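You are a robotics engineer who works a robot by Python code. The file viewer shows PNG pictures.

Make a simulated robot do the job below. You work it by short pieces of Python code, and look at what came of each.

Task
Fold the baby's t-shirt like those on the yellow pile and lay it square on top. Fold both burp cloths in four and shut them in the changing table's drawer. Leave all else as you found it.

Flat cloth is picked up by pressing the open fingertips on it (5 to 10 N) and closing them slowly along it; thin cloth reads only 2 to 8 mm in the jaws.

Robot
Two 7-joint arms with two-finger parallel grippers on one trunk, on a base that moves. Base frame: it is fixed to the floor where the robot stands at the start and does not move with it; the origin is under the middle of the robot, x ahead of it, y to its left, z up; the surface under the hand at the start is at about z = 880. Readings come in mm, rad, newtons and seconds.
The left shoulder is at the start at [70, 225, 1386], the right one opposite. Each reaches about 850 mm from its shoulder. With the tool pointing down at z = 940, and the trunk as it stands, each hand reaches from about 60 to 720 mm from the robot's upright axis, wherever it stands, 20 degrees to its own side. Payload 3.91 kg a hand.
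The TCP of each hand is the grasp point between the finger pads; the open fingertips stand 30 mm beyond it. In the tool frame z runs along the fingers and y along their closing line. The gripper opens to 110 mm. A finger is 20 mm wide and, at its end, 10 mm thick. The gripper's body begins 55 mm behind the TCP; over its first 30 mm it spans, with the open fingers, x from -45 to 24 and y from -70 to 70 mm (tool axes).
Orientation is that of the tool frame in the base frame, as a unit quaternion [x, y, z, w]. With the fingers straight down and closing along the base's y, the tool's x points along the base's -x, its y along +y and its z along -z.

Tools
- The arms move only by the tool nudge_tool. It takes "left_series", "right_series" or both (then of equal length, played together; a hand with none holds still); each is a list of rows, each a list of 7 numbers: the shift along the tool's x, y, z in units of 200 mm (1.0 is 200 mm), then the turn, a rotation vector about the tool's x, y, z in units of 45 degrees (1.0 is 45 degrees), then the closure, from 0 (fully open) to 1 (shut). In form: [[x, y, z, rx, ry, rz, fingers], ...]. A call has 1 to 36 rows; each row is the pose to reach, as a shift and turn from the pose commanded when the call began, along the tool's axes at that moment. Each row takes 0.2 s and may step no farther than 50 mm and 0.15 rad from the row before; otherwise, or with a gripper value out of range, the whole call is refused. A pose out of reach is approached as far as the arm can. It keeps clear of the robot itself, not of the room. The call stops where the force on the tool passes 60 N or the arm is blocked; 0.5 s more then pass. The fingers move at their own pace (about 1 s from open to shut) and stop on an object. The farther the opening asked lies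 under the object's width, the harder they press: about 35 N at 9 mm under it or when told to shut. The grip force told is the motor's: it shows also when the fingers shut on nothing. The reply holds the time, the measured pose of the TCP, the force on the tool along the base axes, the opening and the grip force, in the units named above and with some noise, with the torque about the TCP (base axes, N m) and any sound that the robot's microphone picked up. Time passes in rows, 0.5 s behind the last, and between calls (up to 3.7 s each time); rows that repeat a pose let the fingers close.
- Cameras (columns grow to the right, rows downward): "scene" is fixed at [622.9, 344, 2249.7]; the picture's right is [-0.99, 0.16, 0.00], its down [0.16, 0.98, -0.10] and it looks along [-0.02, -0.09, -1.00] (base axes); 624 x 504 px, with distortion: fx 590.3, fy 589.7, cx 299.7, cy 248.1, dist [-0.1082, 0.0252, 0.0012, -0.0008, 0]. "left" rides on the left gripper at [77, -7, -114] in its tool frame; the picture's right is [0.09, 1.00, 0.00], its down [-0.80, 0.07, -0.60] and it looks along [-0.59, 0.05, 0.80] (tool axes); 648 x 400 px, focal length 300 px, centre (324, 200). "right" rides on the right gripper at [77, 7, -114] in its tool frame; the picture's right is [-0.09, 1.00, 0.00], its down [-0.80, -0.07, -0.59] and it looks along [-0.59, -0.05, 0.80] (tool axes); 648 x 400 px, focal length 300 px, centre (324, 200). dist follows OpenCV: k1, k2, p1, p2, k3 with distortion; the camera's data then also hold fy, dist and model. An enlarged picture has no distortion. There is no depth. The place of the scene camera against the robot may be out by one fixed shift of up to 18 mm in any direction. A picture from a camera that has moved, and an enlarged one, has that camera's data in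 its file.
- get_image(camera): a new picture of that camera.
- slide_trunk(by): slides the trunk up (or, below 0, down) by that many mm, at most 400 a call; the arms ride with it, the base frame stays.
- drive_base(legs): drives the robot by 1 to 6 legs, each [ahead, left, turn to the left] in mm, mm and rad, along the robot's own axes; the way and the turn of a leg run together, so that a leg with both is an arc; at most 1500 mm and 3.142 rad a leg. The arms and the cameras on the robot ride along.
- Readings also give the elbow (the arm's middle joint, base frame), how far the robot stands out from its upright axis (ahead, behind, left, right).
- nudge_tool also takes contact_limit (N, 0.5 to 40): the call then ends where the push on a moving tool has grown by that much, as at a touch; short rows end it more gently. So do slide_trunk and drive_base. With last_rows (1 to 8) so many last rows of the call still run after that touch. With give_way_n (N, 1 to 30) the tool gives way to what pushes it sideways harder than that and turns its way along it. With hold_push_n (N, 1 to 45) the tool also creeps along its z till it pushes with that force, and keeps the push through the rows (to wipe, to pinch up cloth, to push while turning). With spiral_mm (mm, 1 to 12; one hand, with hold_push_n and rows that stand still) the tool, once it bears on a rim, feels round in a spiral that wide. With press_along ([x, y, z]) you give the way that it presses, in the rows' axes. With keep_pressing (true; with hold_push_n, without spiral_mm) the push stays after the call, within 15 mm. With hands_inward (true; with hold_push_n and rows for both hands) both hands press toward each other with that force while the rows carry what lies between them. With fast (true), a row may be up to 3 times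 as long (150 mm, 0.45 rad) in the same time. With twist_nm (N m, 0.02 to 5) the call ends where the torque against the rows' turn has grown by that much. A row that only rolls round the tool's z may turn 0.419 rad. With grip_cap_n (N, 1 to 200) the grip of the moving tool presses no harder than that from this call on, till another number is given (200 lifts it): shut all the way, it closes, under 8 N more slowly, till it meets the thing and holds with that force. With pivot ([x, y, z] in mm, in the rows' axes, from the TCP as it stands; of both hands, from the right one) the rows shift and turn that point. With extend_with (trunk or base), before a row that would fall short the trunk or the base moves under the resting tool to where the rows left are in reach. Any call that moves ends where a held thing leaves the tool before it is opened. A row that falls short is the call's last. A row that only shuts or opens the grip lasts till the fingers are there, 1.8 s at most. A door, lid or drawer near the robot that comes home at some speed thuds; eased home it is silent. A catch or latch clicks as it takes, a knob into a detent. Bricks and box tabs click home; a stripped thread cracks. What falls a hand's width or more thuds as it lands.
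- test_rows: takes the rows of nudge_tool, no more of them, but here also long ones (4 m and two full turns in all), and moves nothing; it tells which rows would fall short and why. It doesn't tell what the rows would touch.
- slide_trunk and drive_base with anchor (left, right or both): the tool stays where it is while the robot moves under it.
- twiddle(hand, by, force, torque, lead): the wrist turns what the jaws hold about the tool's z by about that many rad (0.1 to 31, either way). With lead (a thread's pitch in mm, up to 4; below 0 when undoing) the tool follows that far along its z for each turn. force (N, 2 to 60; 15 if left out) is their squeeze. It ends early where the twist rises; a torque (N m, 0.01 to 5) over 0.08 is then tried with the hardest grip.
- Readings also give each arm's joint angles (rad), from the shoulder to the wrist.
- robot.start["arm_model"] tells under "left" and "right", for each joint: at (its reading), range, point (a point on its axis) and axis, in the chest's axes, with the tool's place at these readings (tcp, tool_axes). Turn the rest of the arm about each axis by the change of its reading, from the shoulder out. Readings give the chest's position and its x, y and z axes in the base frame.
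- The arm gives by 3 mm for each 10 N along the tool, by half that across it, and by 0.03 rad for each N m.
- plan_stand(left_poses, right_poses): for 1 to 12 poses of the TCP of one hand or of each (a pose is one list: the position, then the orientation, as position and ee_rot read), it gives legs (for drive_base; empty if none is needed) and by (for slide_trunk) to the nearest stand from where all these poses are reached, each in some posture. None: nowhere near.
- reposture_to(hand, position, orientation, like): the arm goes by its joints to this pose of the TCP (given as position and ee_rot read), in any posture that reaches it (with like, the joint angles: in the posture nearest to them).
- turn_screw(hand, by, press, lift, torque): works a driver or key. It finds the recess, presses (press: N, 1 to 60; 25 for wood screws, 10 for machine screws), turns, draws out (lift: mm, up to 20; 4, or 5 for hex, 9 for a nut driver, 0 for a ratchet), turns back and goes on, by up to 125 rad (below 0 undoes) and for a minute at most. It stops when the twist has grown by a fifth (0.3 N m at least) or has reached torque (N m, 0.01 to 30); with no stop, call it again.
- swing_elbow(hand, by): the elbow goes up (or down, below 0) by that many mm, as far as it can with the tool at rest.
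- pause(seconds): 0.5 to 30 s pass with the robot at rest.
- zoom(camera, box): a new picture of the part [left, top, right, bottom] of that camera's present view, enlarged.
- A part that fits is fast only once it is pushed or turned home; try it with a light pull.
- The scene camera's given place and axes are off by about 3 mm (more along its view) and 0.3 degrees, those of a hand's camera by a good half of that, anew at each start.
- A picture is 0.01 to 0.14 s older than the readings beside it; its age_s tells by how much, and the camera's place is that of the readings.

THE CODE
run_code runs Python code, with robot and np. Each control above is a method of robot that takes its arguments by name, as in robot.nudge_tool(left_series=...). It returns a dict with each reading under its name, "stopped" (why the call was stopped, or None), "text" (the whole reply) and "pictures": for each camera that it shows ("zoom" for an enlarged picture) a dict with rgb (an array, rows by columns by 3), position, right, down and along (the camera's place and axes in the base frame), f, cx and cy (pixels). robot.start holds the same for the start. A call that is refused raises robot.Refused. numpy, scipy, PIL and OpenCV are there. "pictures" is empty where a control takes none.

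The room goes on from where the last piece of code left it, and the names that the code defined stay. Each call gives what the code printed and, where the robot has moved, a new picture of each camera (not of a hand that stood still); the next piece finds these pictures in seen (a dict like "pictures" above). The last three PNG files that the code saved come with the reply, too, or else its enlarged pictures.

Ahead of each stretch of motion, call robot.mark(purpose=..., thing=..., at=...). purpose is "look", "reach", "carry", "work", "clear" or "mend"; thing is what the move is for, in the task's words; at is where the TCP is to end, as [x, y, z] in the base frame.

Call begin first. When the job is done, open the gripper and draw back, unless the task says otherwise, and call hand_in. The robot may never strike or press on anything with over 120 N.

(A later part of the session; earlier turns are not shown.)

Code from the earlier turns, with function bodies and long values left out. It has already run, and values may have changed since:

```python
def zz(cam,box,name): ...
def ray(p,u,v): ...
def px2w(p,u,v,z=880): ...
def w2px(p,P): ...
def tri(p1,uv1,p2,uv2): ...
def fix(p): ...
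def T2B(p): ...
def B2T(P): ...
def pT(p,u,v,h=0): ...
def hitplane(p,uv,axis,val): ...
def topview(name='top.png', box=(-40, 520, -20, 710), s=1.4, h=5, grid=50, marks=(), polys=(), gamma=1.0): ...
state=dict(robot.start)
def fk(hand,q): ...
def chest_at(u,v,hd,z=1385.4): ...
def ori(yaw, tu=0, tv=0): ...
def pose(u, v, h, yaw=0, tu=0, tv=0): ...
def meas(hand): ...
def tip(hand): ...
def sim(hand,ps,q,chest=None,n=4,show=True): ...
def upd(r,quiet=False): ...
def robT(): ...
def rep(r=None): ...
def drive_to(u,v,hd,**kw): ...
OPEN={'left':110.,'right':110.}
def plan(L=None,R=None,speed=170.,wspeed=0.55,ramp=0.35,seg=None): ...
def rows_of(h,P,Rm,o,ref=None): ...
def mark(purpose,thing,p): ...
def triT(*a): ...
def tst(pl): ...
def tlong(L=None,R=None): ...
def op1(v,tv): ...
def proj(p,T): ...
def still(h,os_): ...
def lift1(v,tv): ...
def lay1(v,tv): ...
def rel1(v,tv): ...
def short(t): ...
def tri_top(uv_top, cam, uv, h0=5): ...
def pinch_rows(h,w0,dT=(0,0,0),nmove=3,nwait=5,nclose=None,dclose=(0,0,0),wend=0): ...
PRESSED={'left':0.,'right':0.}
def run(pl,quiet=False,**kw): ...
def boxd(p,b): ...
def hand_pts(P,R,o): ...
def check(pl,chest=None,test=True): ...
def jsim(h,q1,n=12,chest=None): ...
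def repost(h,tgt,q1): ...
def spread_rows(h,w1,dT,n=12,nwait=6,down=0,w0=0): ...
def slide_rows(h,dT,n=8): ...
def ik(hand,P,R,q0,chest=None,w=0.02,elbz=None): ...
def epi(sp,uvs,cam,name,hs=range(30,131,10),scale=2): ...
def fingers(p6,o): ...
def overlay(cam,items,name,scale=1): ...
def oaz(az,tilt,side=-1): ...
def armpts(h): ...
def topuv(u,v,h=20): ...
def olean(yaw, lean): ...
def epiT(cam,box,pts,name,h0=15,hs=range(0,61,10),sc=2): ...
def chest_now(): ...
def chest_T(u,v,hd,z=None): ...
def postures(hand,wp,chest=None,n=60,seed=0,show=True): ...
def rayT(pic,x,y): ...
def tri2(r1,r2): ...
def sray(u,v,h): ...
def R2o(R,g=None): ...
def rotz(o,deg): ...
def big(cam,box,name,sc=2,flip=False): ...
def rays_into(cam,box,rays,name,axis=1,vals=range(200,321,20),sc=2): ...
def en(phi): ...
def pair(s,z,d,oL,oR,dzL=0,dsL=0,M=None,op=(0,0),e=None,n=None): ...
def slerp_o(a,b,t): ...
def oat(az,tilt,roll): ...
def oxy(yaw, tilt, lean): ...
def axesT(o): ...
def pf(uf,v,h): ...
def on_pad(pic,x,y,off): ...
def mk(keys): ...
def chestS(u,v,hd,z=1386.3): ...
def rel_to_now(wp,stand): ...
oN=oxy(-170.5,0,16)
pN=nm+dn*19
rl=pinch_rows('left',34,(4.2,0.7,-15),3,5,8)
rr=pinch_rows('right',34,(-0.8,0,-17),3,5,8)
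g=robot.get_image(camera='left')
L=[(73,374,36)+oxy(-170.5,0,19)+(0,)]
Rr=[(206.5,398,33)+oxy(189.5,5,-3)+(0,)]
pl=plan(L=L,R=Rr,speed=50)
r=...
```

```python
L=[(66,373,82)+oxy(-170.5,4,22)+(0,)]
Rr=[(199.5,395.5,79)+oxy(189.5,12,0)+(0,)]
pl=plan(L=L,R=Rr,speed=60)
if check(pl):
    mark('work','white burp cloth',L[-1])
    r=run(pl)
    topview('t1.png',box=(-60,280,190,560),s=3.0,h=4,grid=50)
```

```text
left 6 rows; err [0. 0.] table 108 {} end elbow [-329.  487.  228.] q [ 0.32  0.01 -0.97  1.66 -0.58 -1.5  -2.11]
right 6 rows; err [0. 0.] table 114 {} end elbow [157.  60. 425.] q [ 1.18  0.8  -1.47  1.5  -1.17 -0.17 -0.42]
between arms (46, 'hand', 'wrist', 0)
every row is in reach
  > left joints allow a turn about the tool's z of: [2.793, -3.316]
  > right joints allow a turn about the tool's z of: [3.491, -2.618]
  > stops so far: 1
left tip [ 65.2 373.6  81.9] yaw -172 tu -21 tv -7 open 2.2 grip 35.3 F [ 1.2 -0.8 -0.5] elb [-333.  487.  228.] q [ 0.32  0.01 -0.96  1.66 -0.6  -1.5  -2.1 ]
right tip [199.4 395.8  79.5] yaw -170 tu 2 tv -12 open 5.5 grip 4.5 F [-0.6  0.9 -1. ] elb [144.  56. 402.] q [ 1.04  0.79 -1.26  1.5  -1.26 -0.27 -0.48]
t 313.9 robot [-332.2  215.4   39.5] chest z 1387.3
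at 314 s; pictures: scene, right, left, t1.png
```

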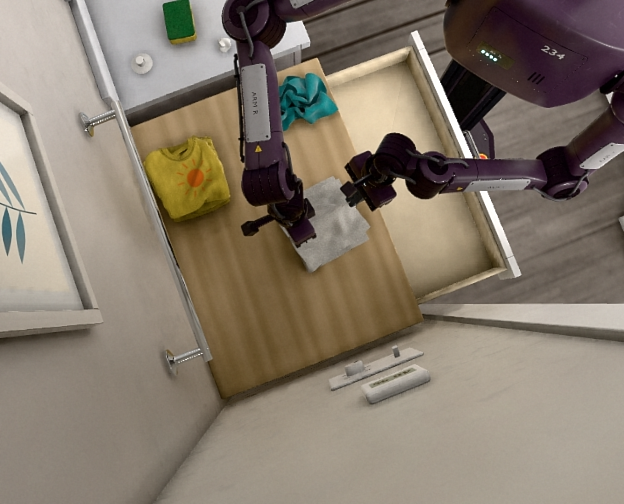

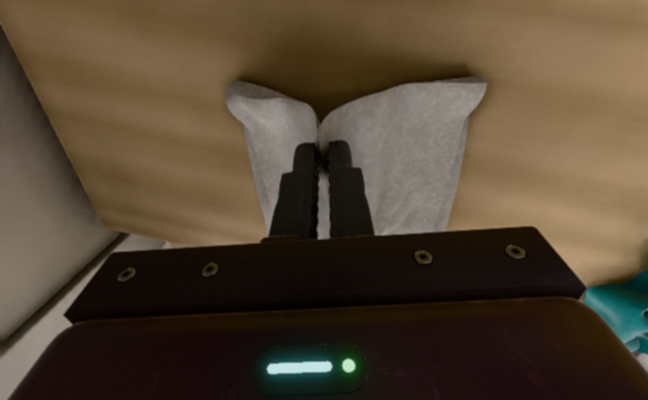

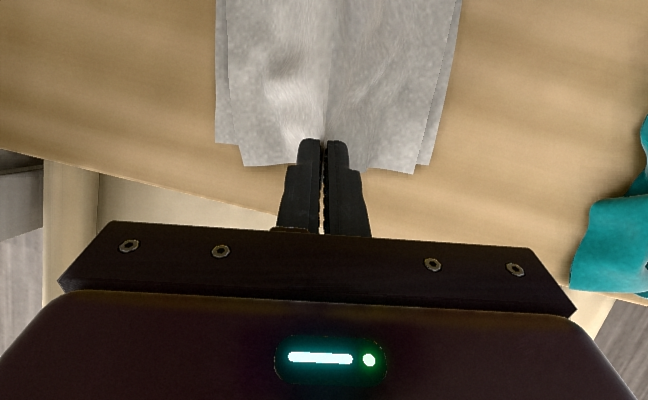

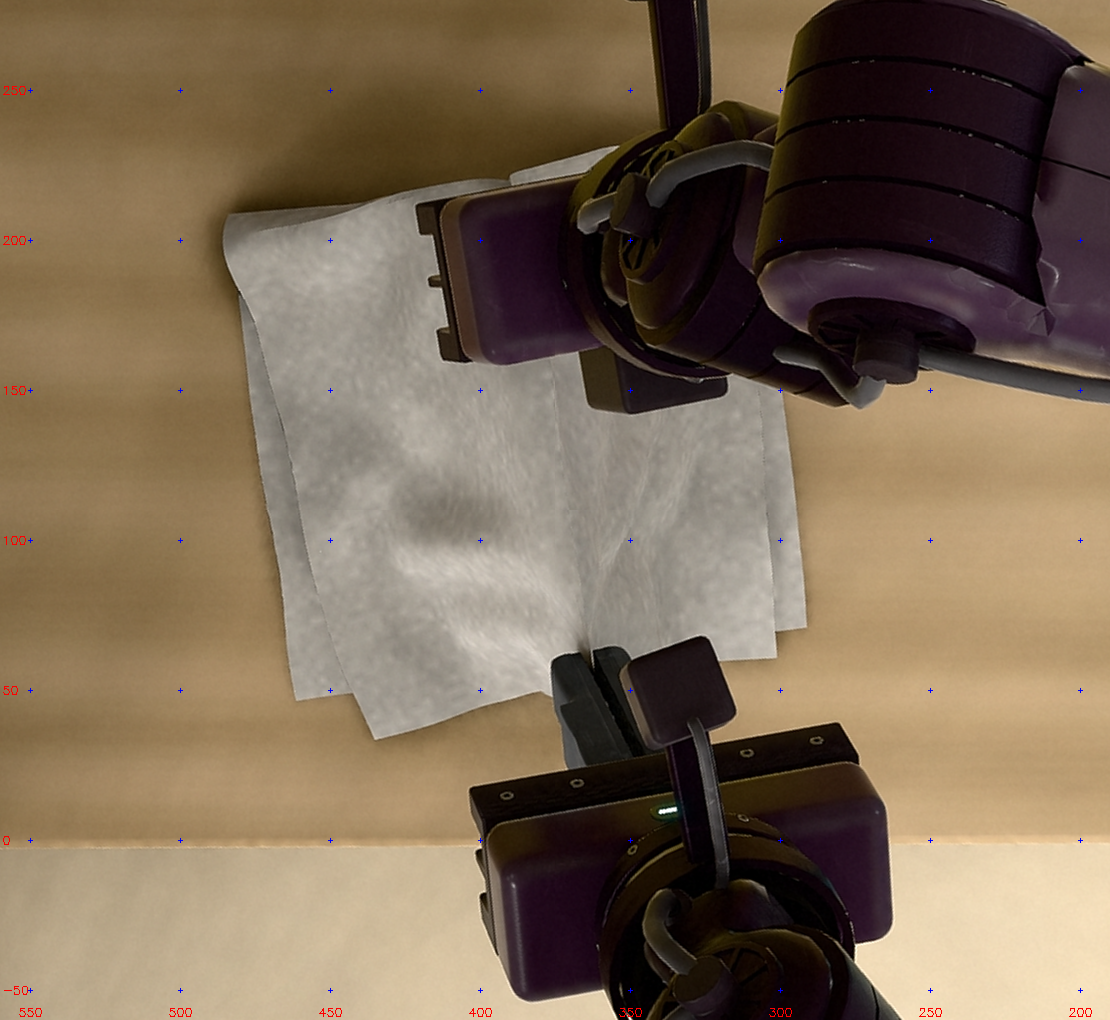

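```python
oN2=oxy(-170.5,0,20)
L=[(65.5,373.6,81)+oxy(-170.5,3,22)+(22,),(71,374.5,54)+oN2+(30,)]
pl=plan(L=L,seg=[0.6,0.7])
if check(pl):
    mark('mend','white burp cloth',L[-1])
    r=run(pl)
    zl=big('left',[200,40,450,220],'l.png')
    topview('t1.png',box=(-30,200,260,500),s=4.0,h=50,grid=20)
```

```text
left 9 rows; err [0. 0.] table 121 {} end elbow [-331.  480.  227.] q [ 0.3  -0.01 -0.91  1.57 -0.61 -1.4  -2.13]
between arms (35, 'hand', 'hand', 8)
every row is in reach
  > left joints allow a turn about the tool's z of: [2.793, -2.443]
  > stops so far: 1
left tip [ 71.6 373.7  53.6] yaw -170 tu -20 tv -4 open 30.7 grip 0.0 F [0.9 0.2 0.1] elb [-333.  482.  227.] q [ 0.3  -0.01 -0.92  1.57 -0.61 -1.4  -2.11]
right tip [199.4 395.6  79.2] yaw -170 tu 2 tv -12 open 5.5 grip 4.6 F [-0.6  0.9 -1.1] elb [144.  56. 402.] q [ 1.04  0.79 -1.26  1.5  -1.26 -0.27 -0.48]
t 316.6 robot [-332.2  215.4   39.5] chest z 1387.3
at 317 s; pictures: scene, left, l.png, t1.png
```

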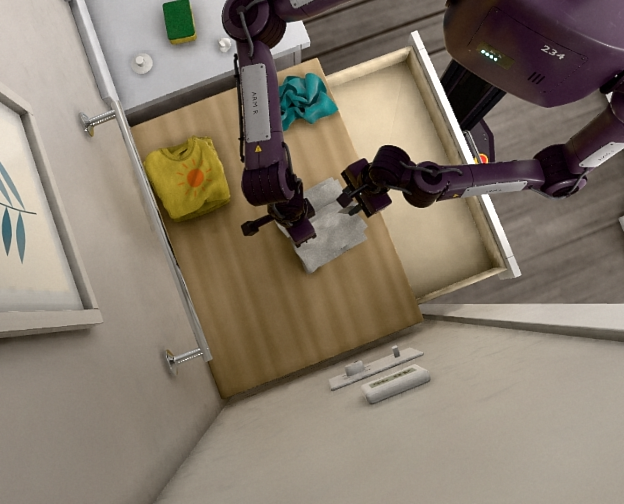

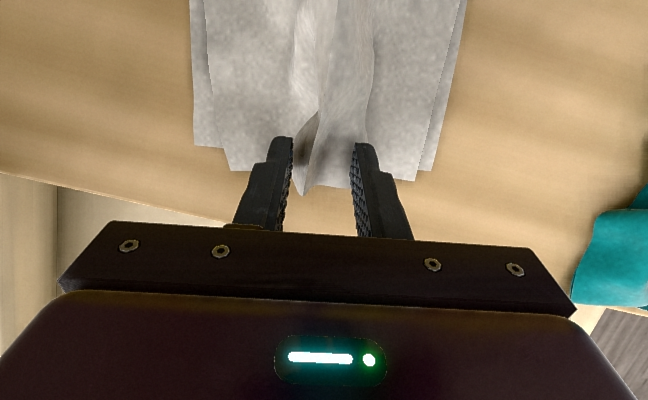

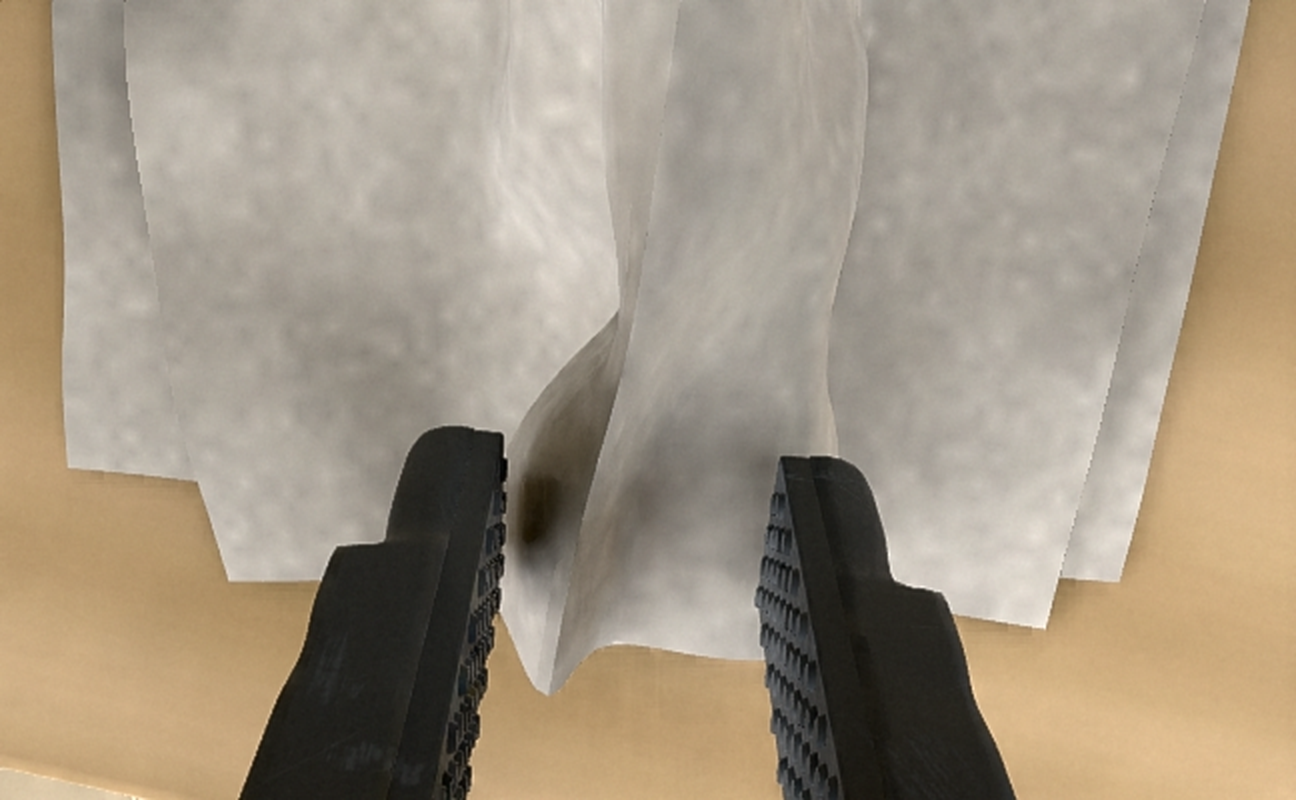

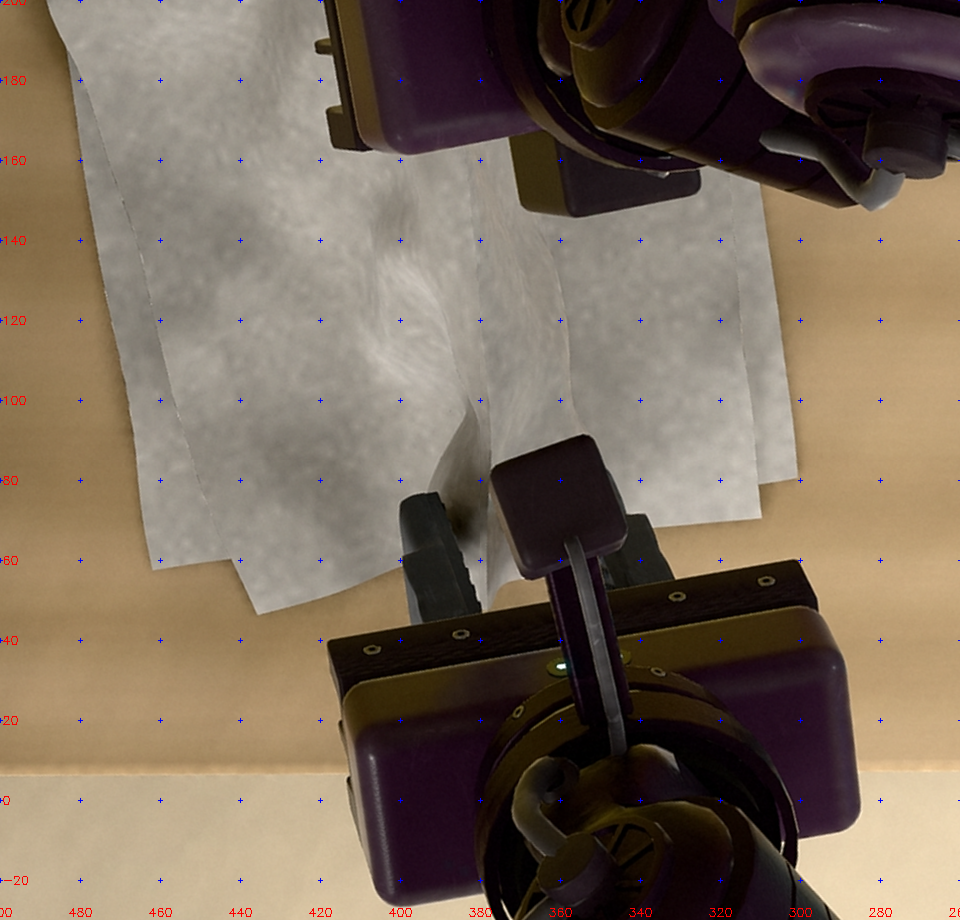

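```python
print(tri2(rayT(zl,550/2,693/2),sray(46.5,378.5,50)))
print(tri2(rayT(zl,618/2,312/2),sray(99,382.5,50)))
zl=epiT('left',[200,40,450,220],[(46.5,378.5),(99,382.5),(100,357),(120,358),(78,392),(56,368),(120,406)],'l.png',h0=50,hs=range(10,71,10))
zr=big('right',[200,50,500,240],'r.png')
```

```text
(array([ 46.99, 378.86,  53.61]), np.float64(0.2426468225199416))
(array([ 94.66, 380.26,  22.22]), np.float64(3.2273232418335445))
at 317 s; pictures: l.png, r.png
```

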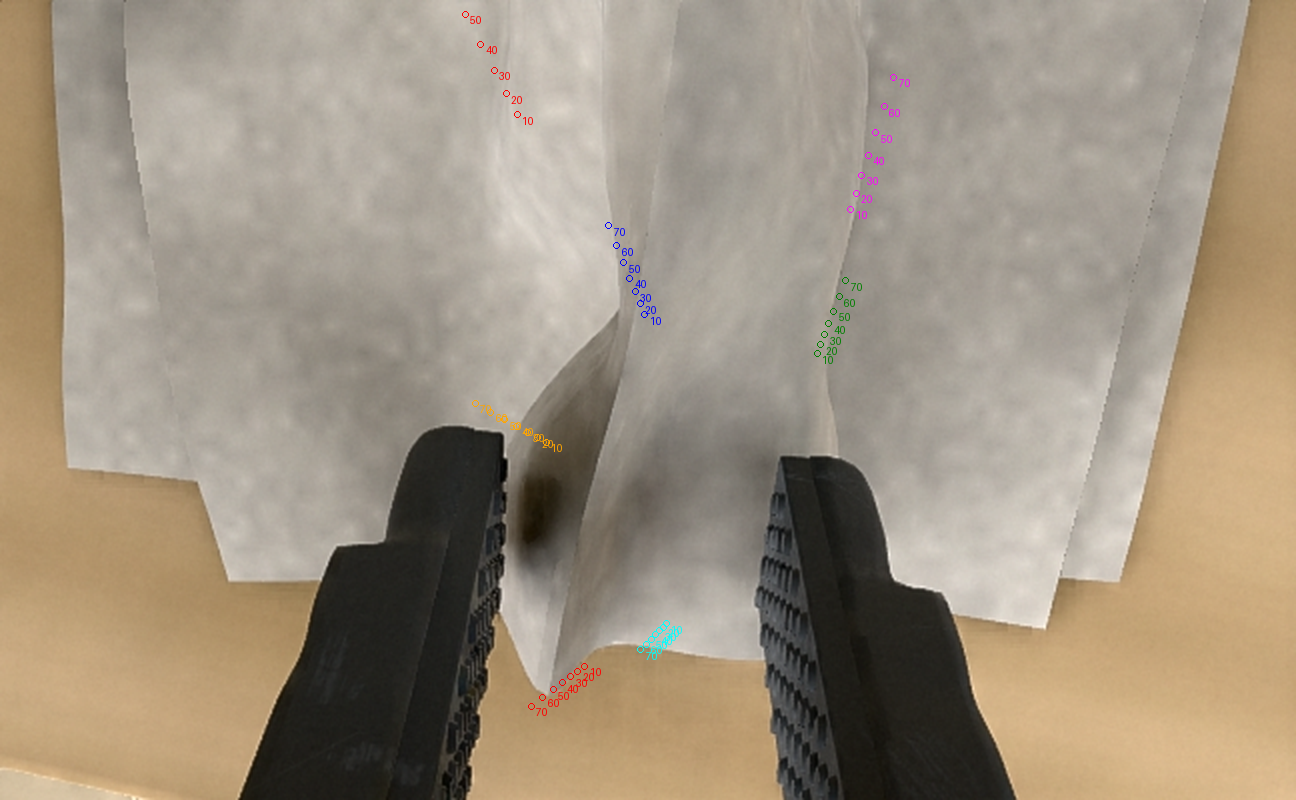

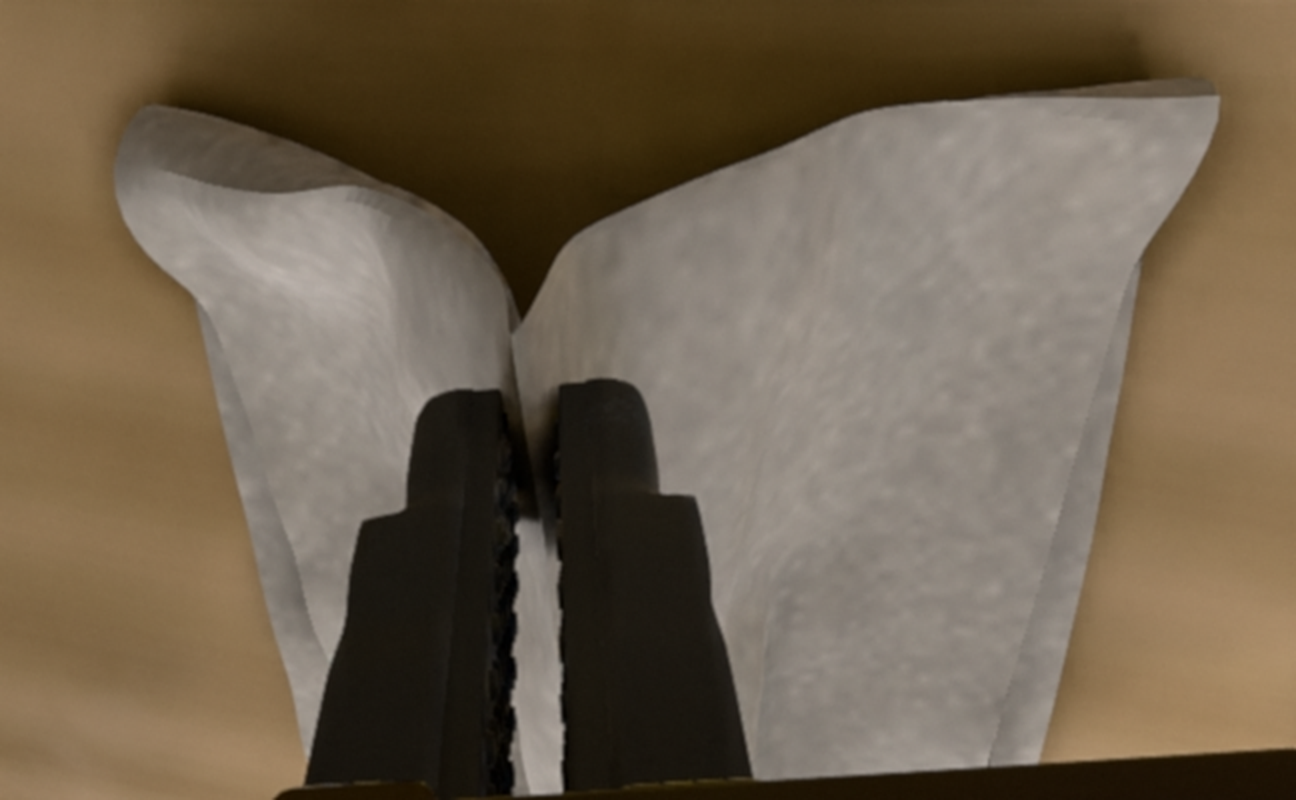

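```python
oM=oxy(-170.5,0,58); print(axesT(oM))
L=[(42,366,62)+oxy(-170.5,0,36)+(30,),(26,349,36)+oM+(30,)]
pl=plan(L=L,speed=90)
if check(pl):
    mark('mend','white burp cloth',L[-1])
    r=run(pl)
    zl=big('left',[200,40,450,220],'l.png')
    topview('t1.png',box=(-30,200,260,500),s=4.0,h=20,grid=20)
```

```text
[array([0.52, 0.09, 0.85]), array([ 0.17, -0.99,  0.  ]), array([ 0.84,  0.14, -0.53])]
left 8 rows; err [0. 0.] table 125 {} end elbow [-250.  592.  320.] q [ 0.93  0.1  -2.38  1.67  0.97 -1.09 -2.05]
between arms (44, 'hand', 'hand', 0)
every row is in reach
  > left joints allow a turn about the tool's z of: [1.396, -6.283]
  > stops so far: 1
left tip [ 25.4 348.6  35.9] yaw -171 tu -58 tv -15 open 30.7 grip 0.0 F [ 3.1 -2.7  1.6] elb [-242.  589.  328.] q [ 0.98  0.07 -2.43  1.67  0.97 -1.12 -1.99]
right tip [199.  395.3  79.1] yaw -170 tu 2 tv -12 open 5.5 grip 5.3 F [ 0.   0.2 -0.9] elb [144.  55. 401.] q [ 1.04  0.79 -1.26  1.5  -1.26 -0.27 -0.48]
t 319.3 robot [-332.2  215.4   39.5] chest z 1386.7
at 319 s; pictures: scene, left, l.png, t1.png
```

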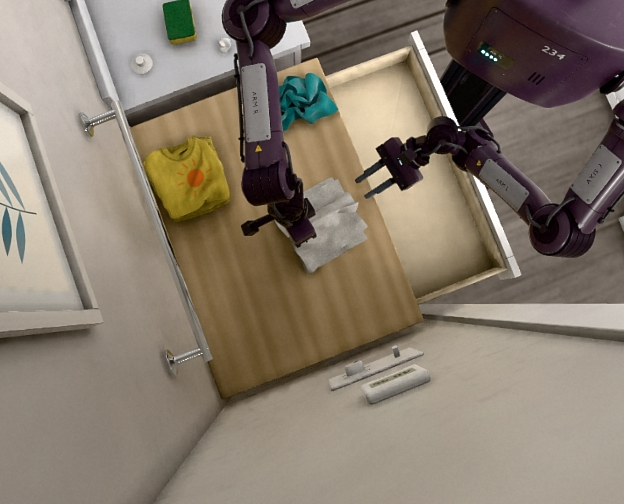

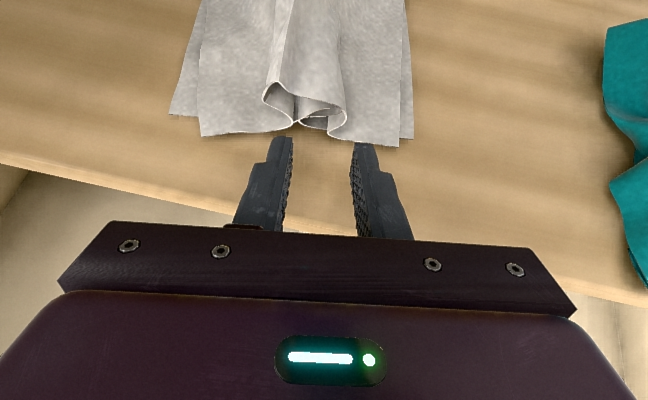

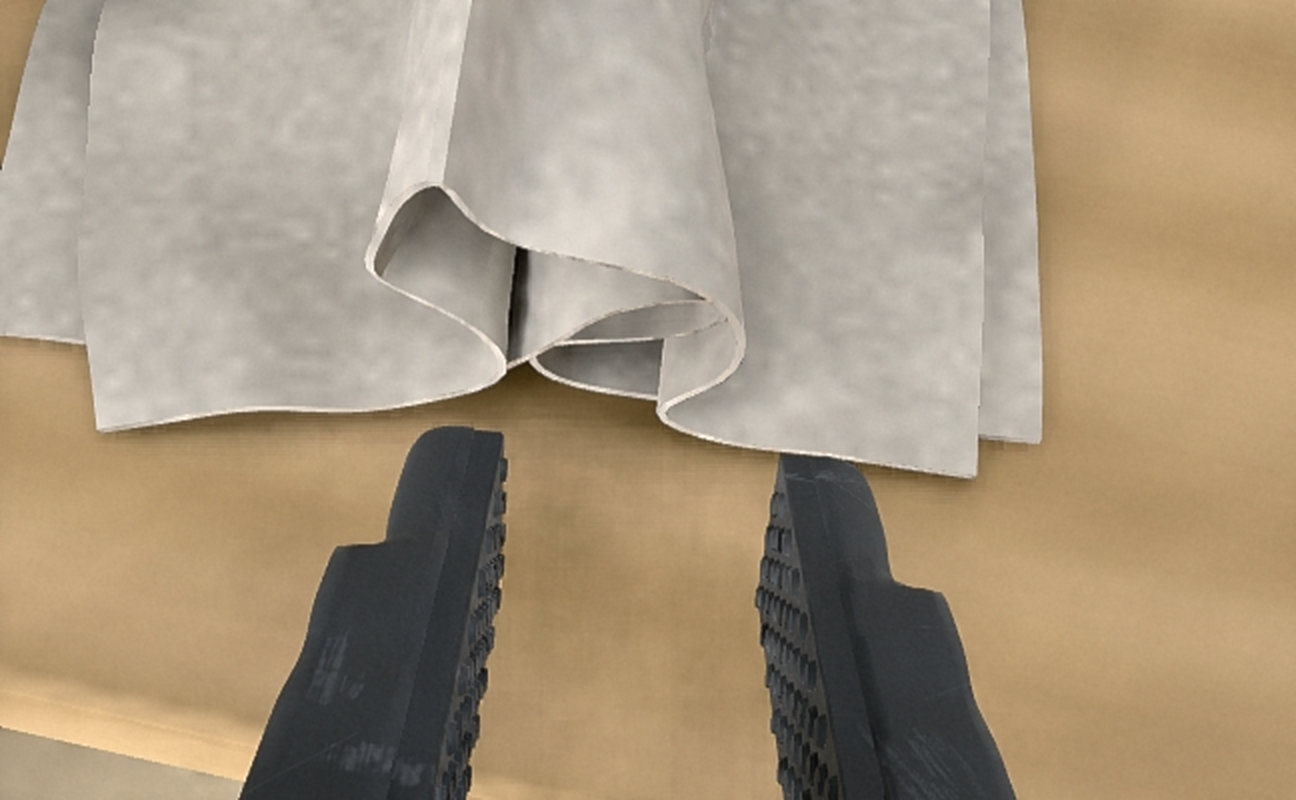

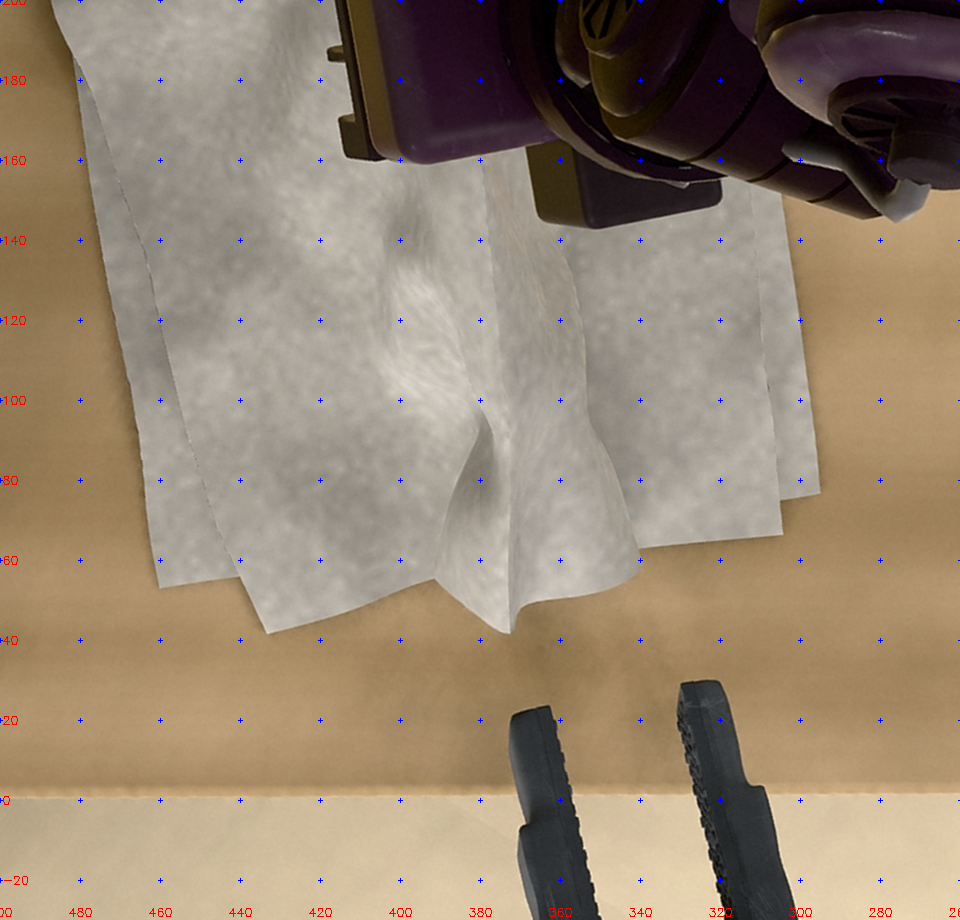

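```python
print('far right',[pT(zr,1218/2,97/2,h).round(0) for h in (4,10,16)], pT(zr,1142/2,255/2,4).round(0))
print('C',tri2(rayT(zl,976/2,477/2),sray(66.5,304.5,20)))
print('D',tri2(rayT(zl,1041/2,442/2),sray(77,295,20)))
print('edge',[pT(zl,x/2,y/2,h).round(0) for x,y,h in [(983,235,4),(990,10,4),(1035,200,2),(1023,10,2),(745,340,20),(660,412,8)]])
print(state['trunk travel left (down, up)'])
```

```text
far right [array([235., 311.,   4.]), array([237., 312.,  10.]), array([238., 314.,  16.])] [211. 313.   4.]
C (array([ 63.9 , 300.77,   1.42]), np.float64(0.8344818294569588))
D (array([ 74.3 , 290.82,  -0.34]), np.float64(0.8215866096909274))
edge [array([109., 305.,   4.]), array([161., 310.,   4.]), array([121., 297.,   2.]), array([165., 304.,   2.]), array([ 65., 340.,  20.]), array([ 58., 350.,   8.])]
[-882.0, 58.0]
at 319 s; pictures: none, as the robot has not moved
```

```python
oF2=oxy(187,6,-3); oN2=oxy(-173,0,16)
Rr=[(203,412,45)+oxy(189,10,0)+(0,),(204,420,24)+oxy(189,8,0)+(6,),(204,419,27)+oxy(189,8,0)+(22,),(208,400,68)+oxy(188,9,0)+(26,),(218,335,58)+oxy(187,8,-2)+(26,),(221,323,24)+oF2+(26,)]
l0=(25.4,348.6,35.9)+oM
L=[l0+(30,),l0+(30,),l0+(30,),(32,335,62)+oxy(-171,0,44)+(26,),(66,312,58)+oxy(-173,0,24)+(23,),(83,312.5,24)+oN2+(23,)]
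pl=plan(L=L,R=Rr,seg=[0.5,0.4,0.6,0.6,0.9,0.6]); print(check(pl))
```

```text
left 20 rows; err [0. 0.] table 96 {} end elbow [-307.  444.  230.] q [ 0.29 -0.15 -1.03  1.38 -0.29 -1.4  -2.37]
right 20 rows; err [0. 0.] table 100 {} end elbow [152.  41. 416.] q [ 1.12  0.85 -1.53  1.4  -1.15 -0.14 -0.52]
between arms (43, 'hand', 'hand', 19)
every row is in reach
True
at 319 s; pictures: scene
```

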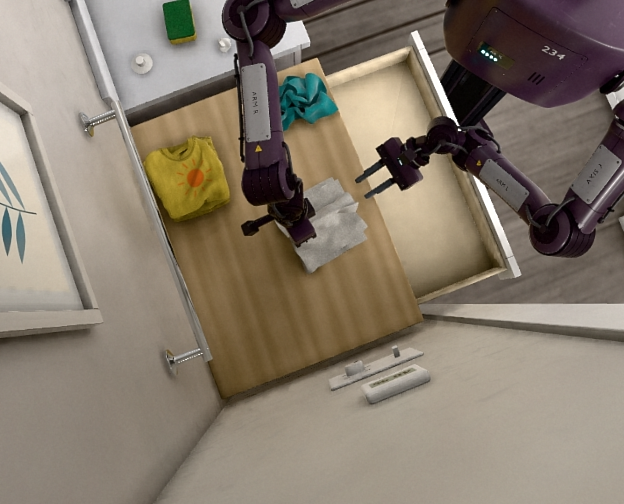

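```python
pl=plan(L=L[:5],R=Rr[:5],seg=[0.5,0.4,0.6,0.6,0.9])
mark('mend','white burp cloth',Rr[4])
r=run(pl)
zl=big('left',[170,0,470,200],'l.png')
zr=big('right',[170,30,470,230],'r.png')
topview('t1.png',box=(-30,280,240,540),s=3.3,h=4,grid=20)
```

```text
> left joints allow a turn about the tool's z of: [2.618, -1.745]
  > right joints allow a turn about the tool's z of: [3.665, -2.618]
  > stops so far: 1
left tip [ 66.7 312.5  58.5] yaw -173 tu -24 tv -3 open 24.6 grip 0.0 F [ 1.9 -1.1 -1.3] elb [-334.  481.  227.] q [ 0.31  0.   -1.16  1.62 -0.24 -1.38 -2.27]
right tip [218.  334.9  57.4] yaw -173 tu 3 tv -8 open 26.5 grip 0.0 F [-0.7  1.9 -1.3] elb [140.  26. 404.] q [ 1.    0.89 -1.26  1.48 -1.27 -0.24 -0.53]
t 328.5 robot [-332.2  215.4   39.5] chest z 1387.5
at 329 s; pictures: scene, right, left, l.png, r.png, t1.png
```

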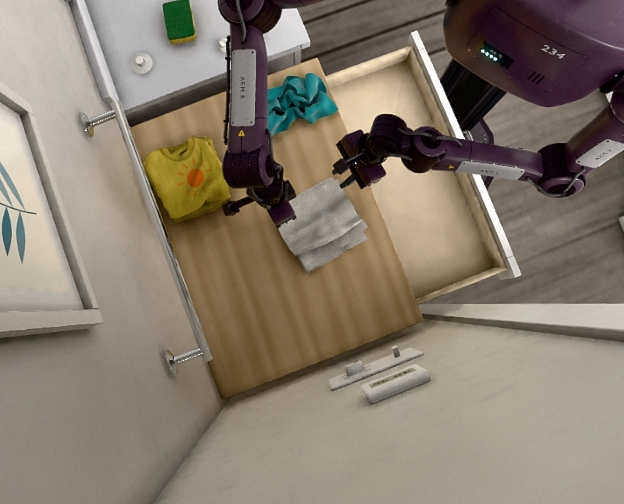

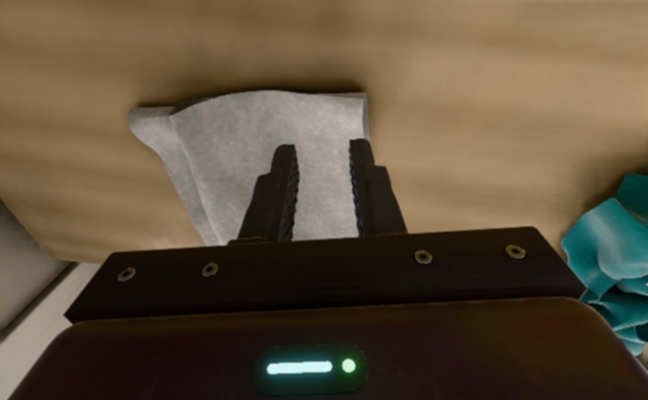

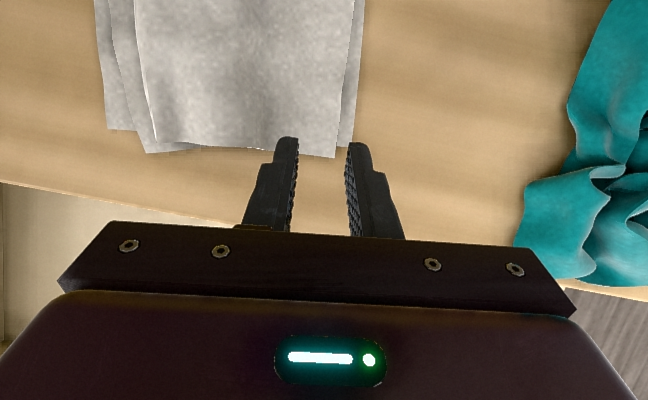

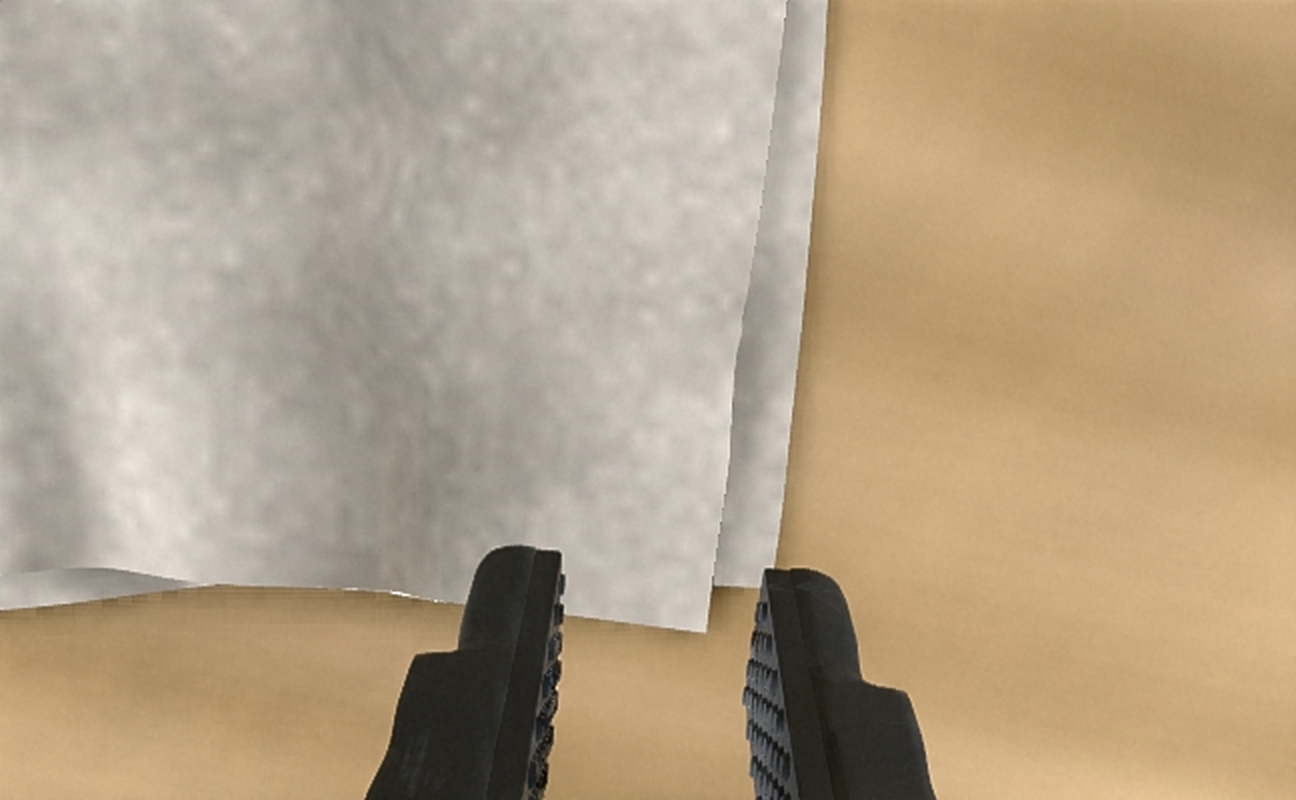

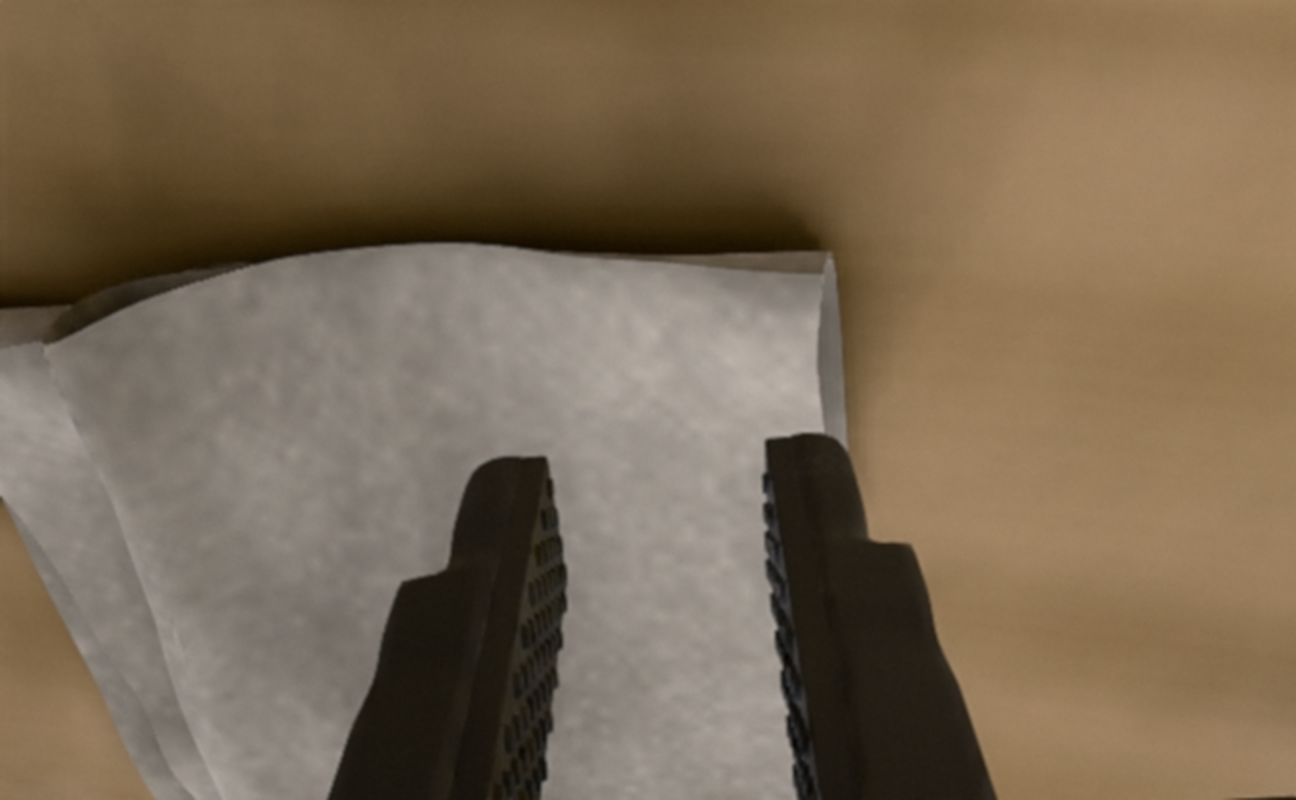

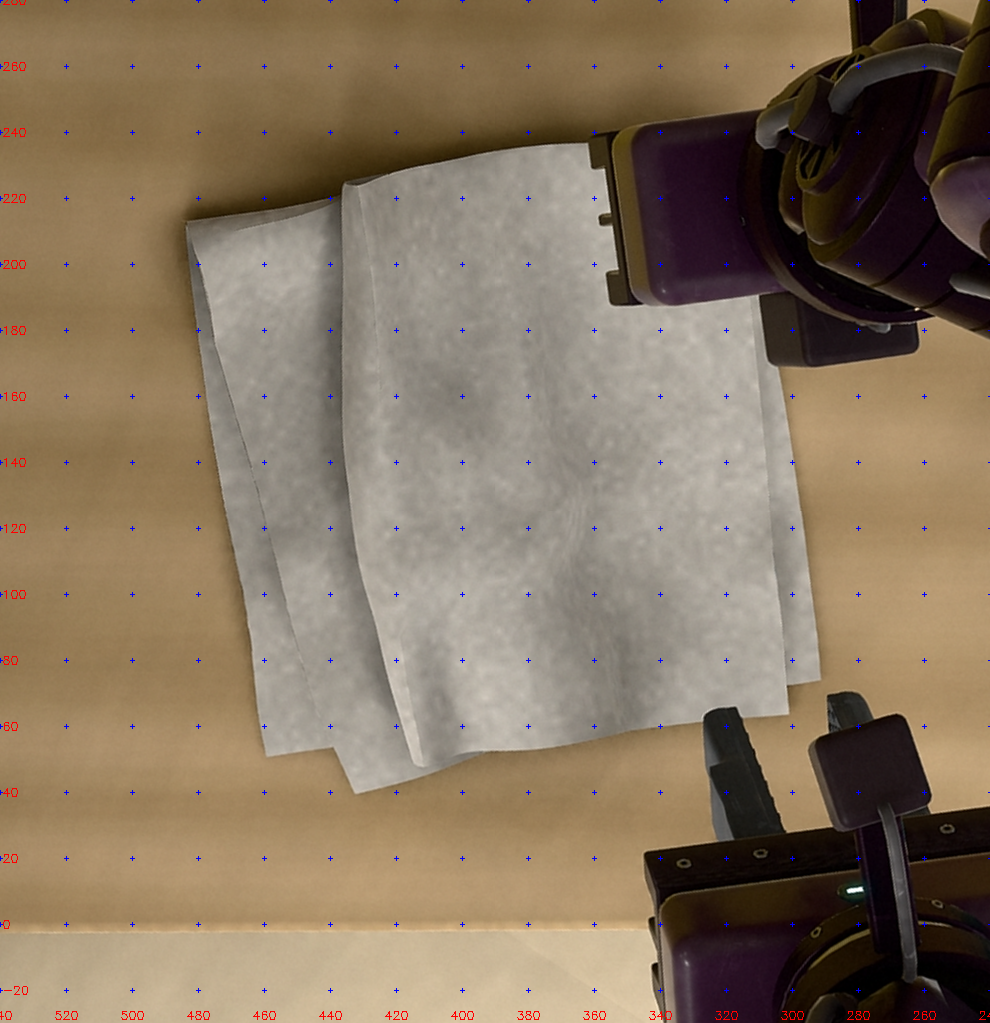

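```python
print([pT(zr,x/2,y/2,h).round(1) for x,y,h in [(831,252,7),(843,420,1),(820,360,10)]])
print([pT(zl,x/2,y/2,h).round(1) for x,y,h in [(707,632,4),(776,570,2),(728,470,4),(790,470,2)]])
oN2=oxy(-173,4,16); oF2=oxy(183,7,-3)
L=[(83.5,311.5,22)+oN2+(24,)]; Rr=[(222.5,319,22)+oF2+(26,)]
pl=plan(L=L,R=Rr,speed=80); ok=check(pl)
print(axesT(oN2),axesT(oF2))
rl=pinch_rows('left',24,(4.2,1.5,-15),3,5,6,dclose=(-1.4,11.5,0)); rr=pinch_rows('right',26,(-0.9,2,-17),3,5,6,dclose=(-0.6,12.5,0))
print(np.round(rl,3)[-8:])
```

```text
[array([236.6, 316.6,   7. ]), array([205.4, 310.9,   1. ]), array([220.1, 316.3,  10. ])]
[array([ 63.1, 301.1,   4. ]), array([ 76.3, 291.1,   2. ]), array([ 91.3, 303.5,   4. ]), array([ 93.7, 292.6,   2. ])]
left 5 rows; err [0. 0.] table 92 {} end elbow [-295.  450.  237.] q [ 0.35 -0.15 -1.11  1.34 -0.27 -1.42 -2.32]
right 5 rows; err [0. 0.] table 98 {} end elbow [145.  29. 403.] q [ 1.02  0.87 -1.4   1.4  -1.17 -0.19 -0.51]
between arms (43, 'hand', 'hand', 4)
every row is in reach
[array([0.96, 0.1 , 0.27]), array([ 0.12, -0.99, -0.07]), array([ 0.27,  0.1 , -0.96])] [array([ 1.  ,  0.06, -0.05]), array([ 0.05, -0.99, -0.12]), array([-0.06,  0.12, -0.99])]
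[[-0.01 -0.01  0.08  0.    0.    0.    0.78]
 [-0.01 -0.01  0.08  0.    0.    0.    0.82]
 [-0.01 -0.02  0.08  0.    0.    0.    0.85]
 [-0.01 -0.03  0.08  0.    0.    0.    0.89]
 [-0.01 -0.04  0.08  0.    0.    0.    0.93]
 [-0.01 -0.05  0.08  0.    0.    0.    0.96]
 [-0.01 -0.06  0.08  0.    0.    0.    1.  ]
 [-0.01 -0.06  0.08  0.    0.    0.    1.  ]]
at 329 s; pictures: scene
```

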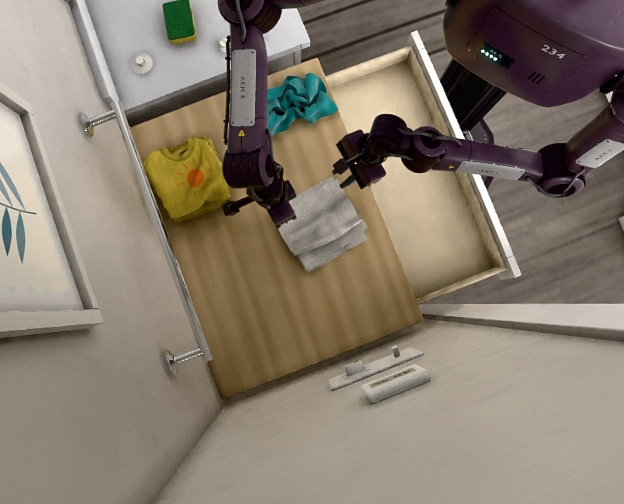

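```python
oF2=oxy(188,7,-3)
L=[(83.8,311.5,22)+oN2+(24,)]; Rr=[(221.5,322.5,22)+oF2+(26,)]
pl=plan(L=L,R=Rr,speed=80)
mark('reach','white burp cloth',(88,313,6)+oN2+(0,))
r=run(pl,quiet=True)
rl=pinch_rows('left',24,(4.2,1.5,-15),3,5,6,dclose=(-1.4,11.5,0)); rr=pinch_rows('right',26,(-1.1,2,-17),3,5,6,dclose=(-1.7,12.5,0))
r=robot.nudge_tool(left_series=rl,right_series=rr,hold_push_n=7); upd(r)
OPEN['left']=0;OPEN['right']=0;PRESSED['left']=4.5;PRESSED['right']=4.5
zl=big('left',[240,80,420,210],'l.png')
zr=big('right',[240,80,420,210],'r.png')
topview('t1.png',box=(-30,280,240,540),s=3.3,h=4,grid=20)
```

```text
> left joints allow a turn about the tool's z of: [2.269, -0.698]
  > right joints allow a turn about the tool's z of: [3.84, -2.793]
  > stops so far: 1
left tip [ 89.8 323.2  10. ] yaw -175 tu -16 tv -6 open 1.7 grip 35.5 F [ 3.3 -1.5 14.6] elb [-238.  495.  281.] q [ 0.66 -0.16 -1.28  1.17 -0.98 -1.16 -1.48]
right tip [218.6 337.6   3.7] yaw -172 tu 4 tv -6 open 2.8 grip 6.4 F [ 0.3 -1.4  5.4] elb [135.  52. 383.] q [ 0.95  0.78 -1.31  1.29 -1.19 -0.24 -0.65]
t 334.3 robot [-332.2  215.4   39.5] chest z 1387.2
at 334 s; pictures: scene, right, left, l.png, r.png, t1.png
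```

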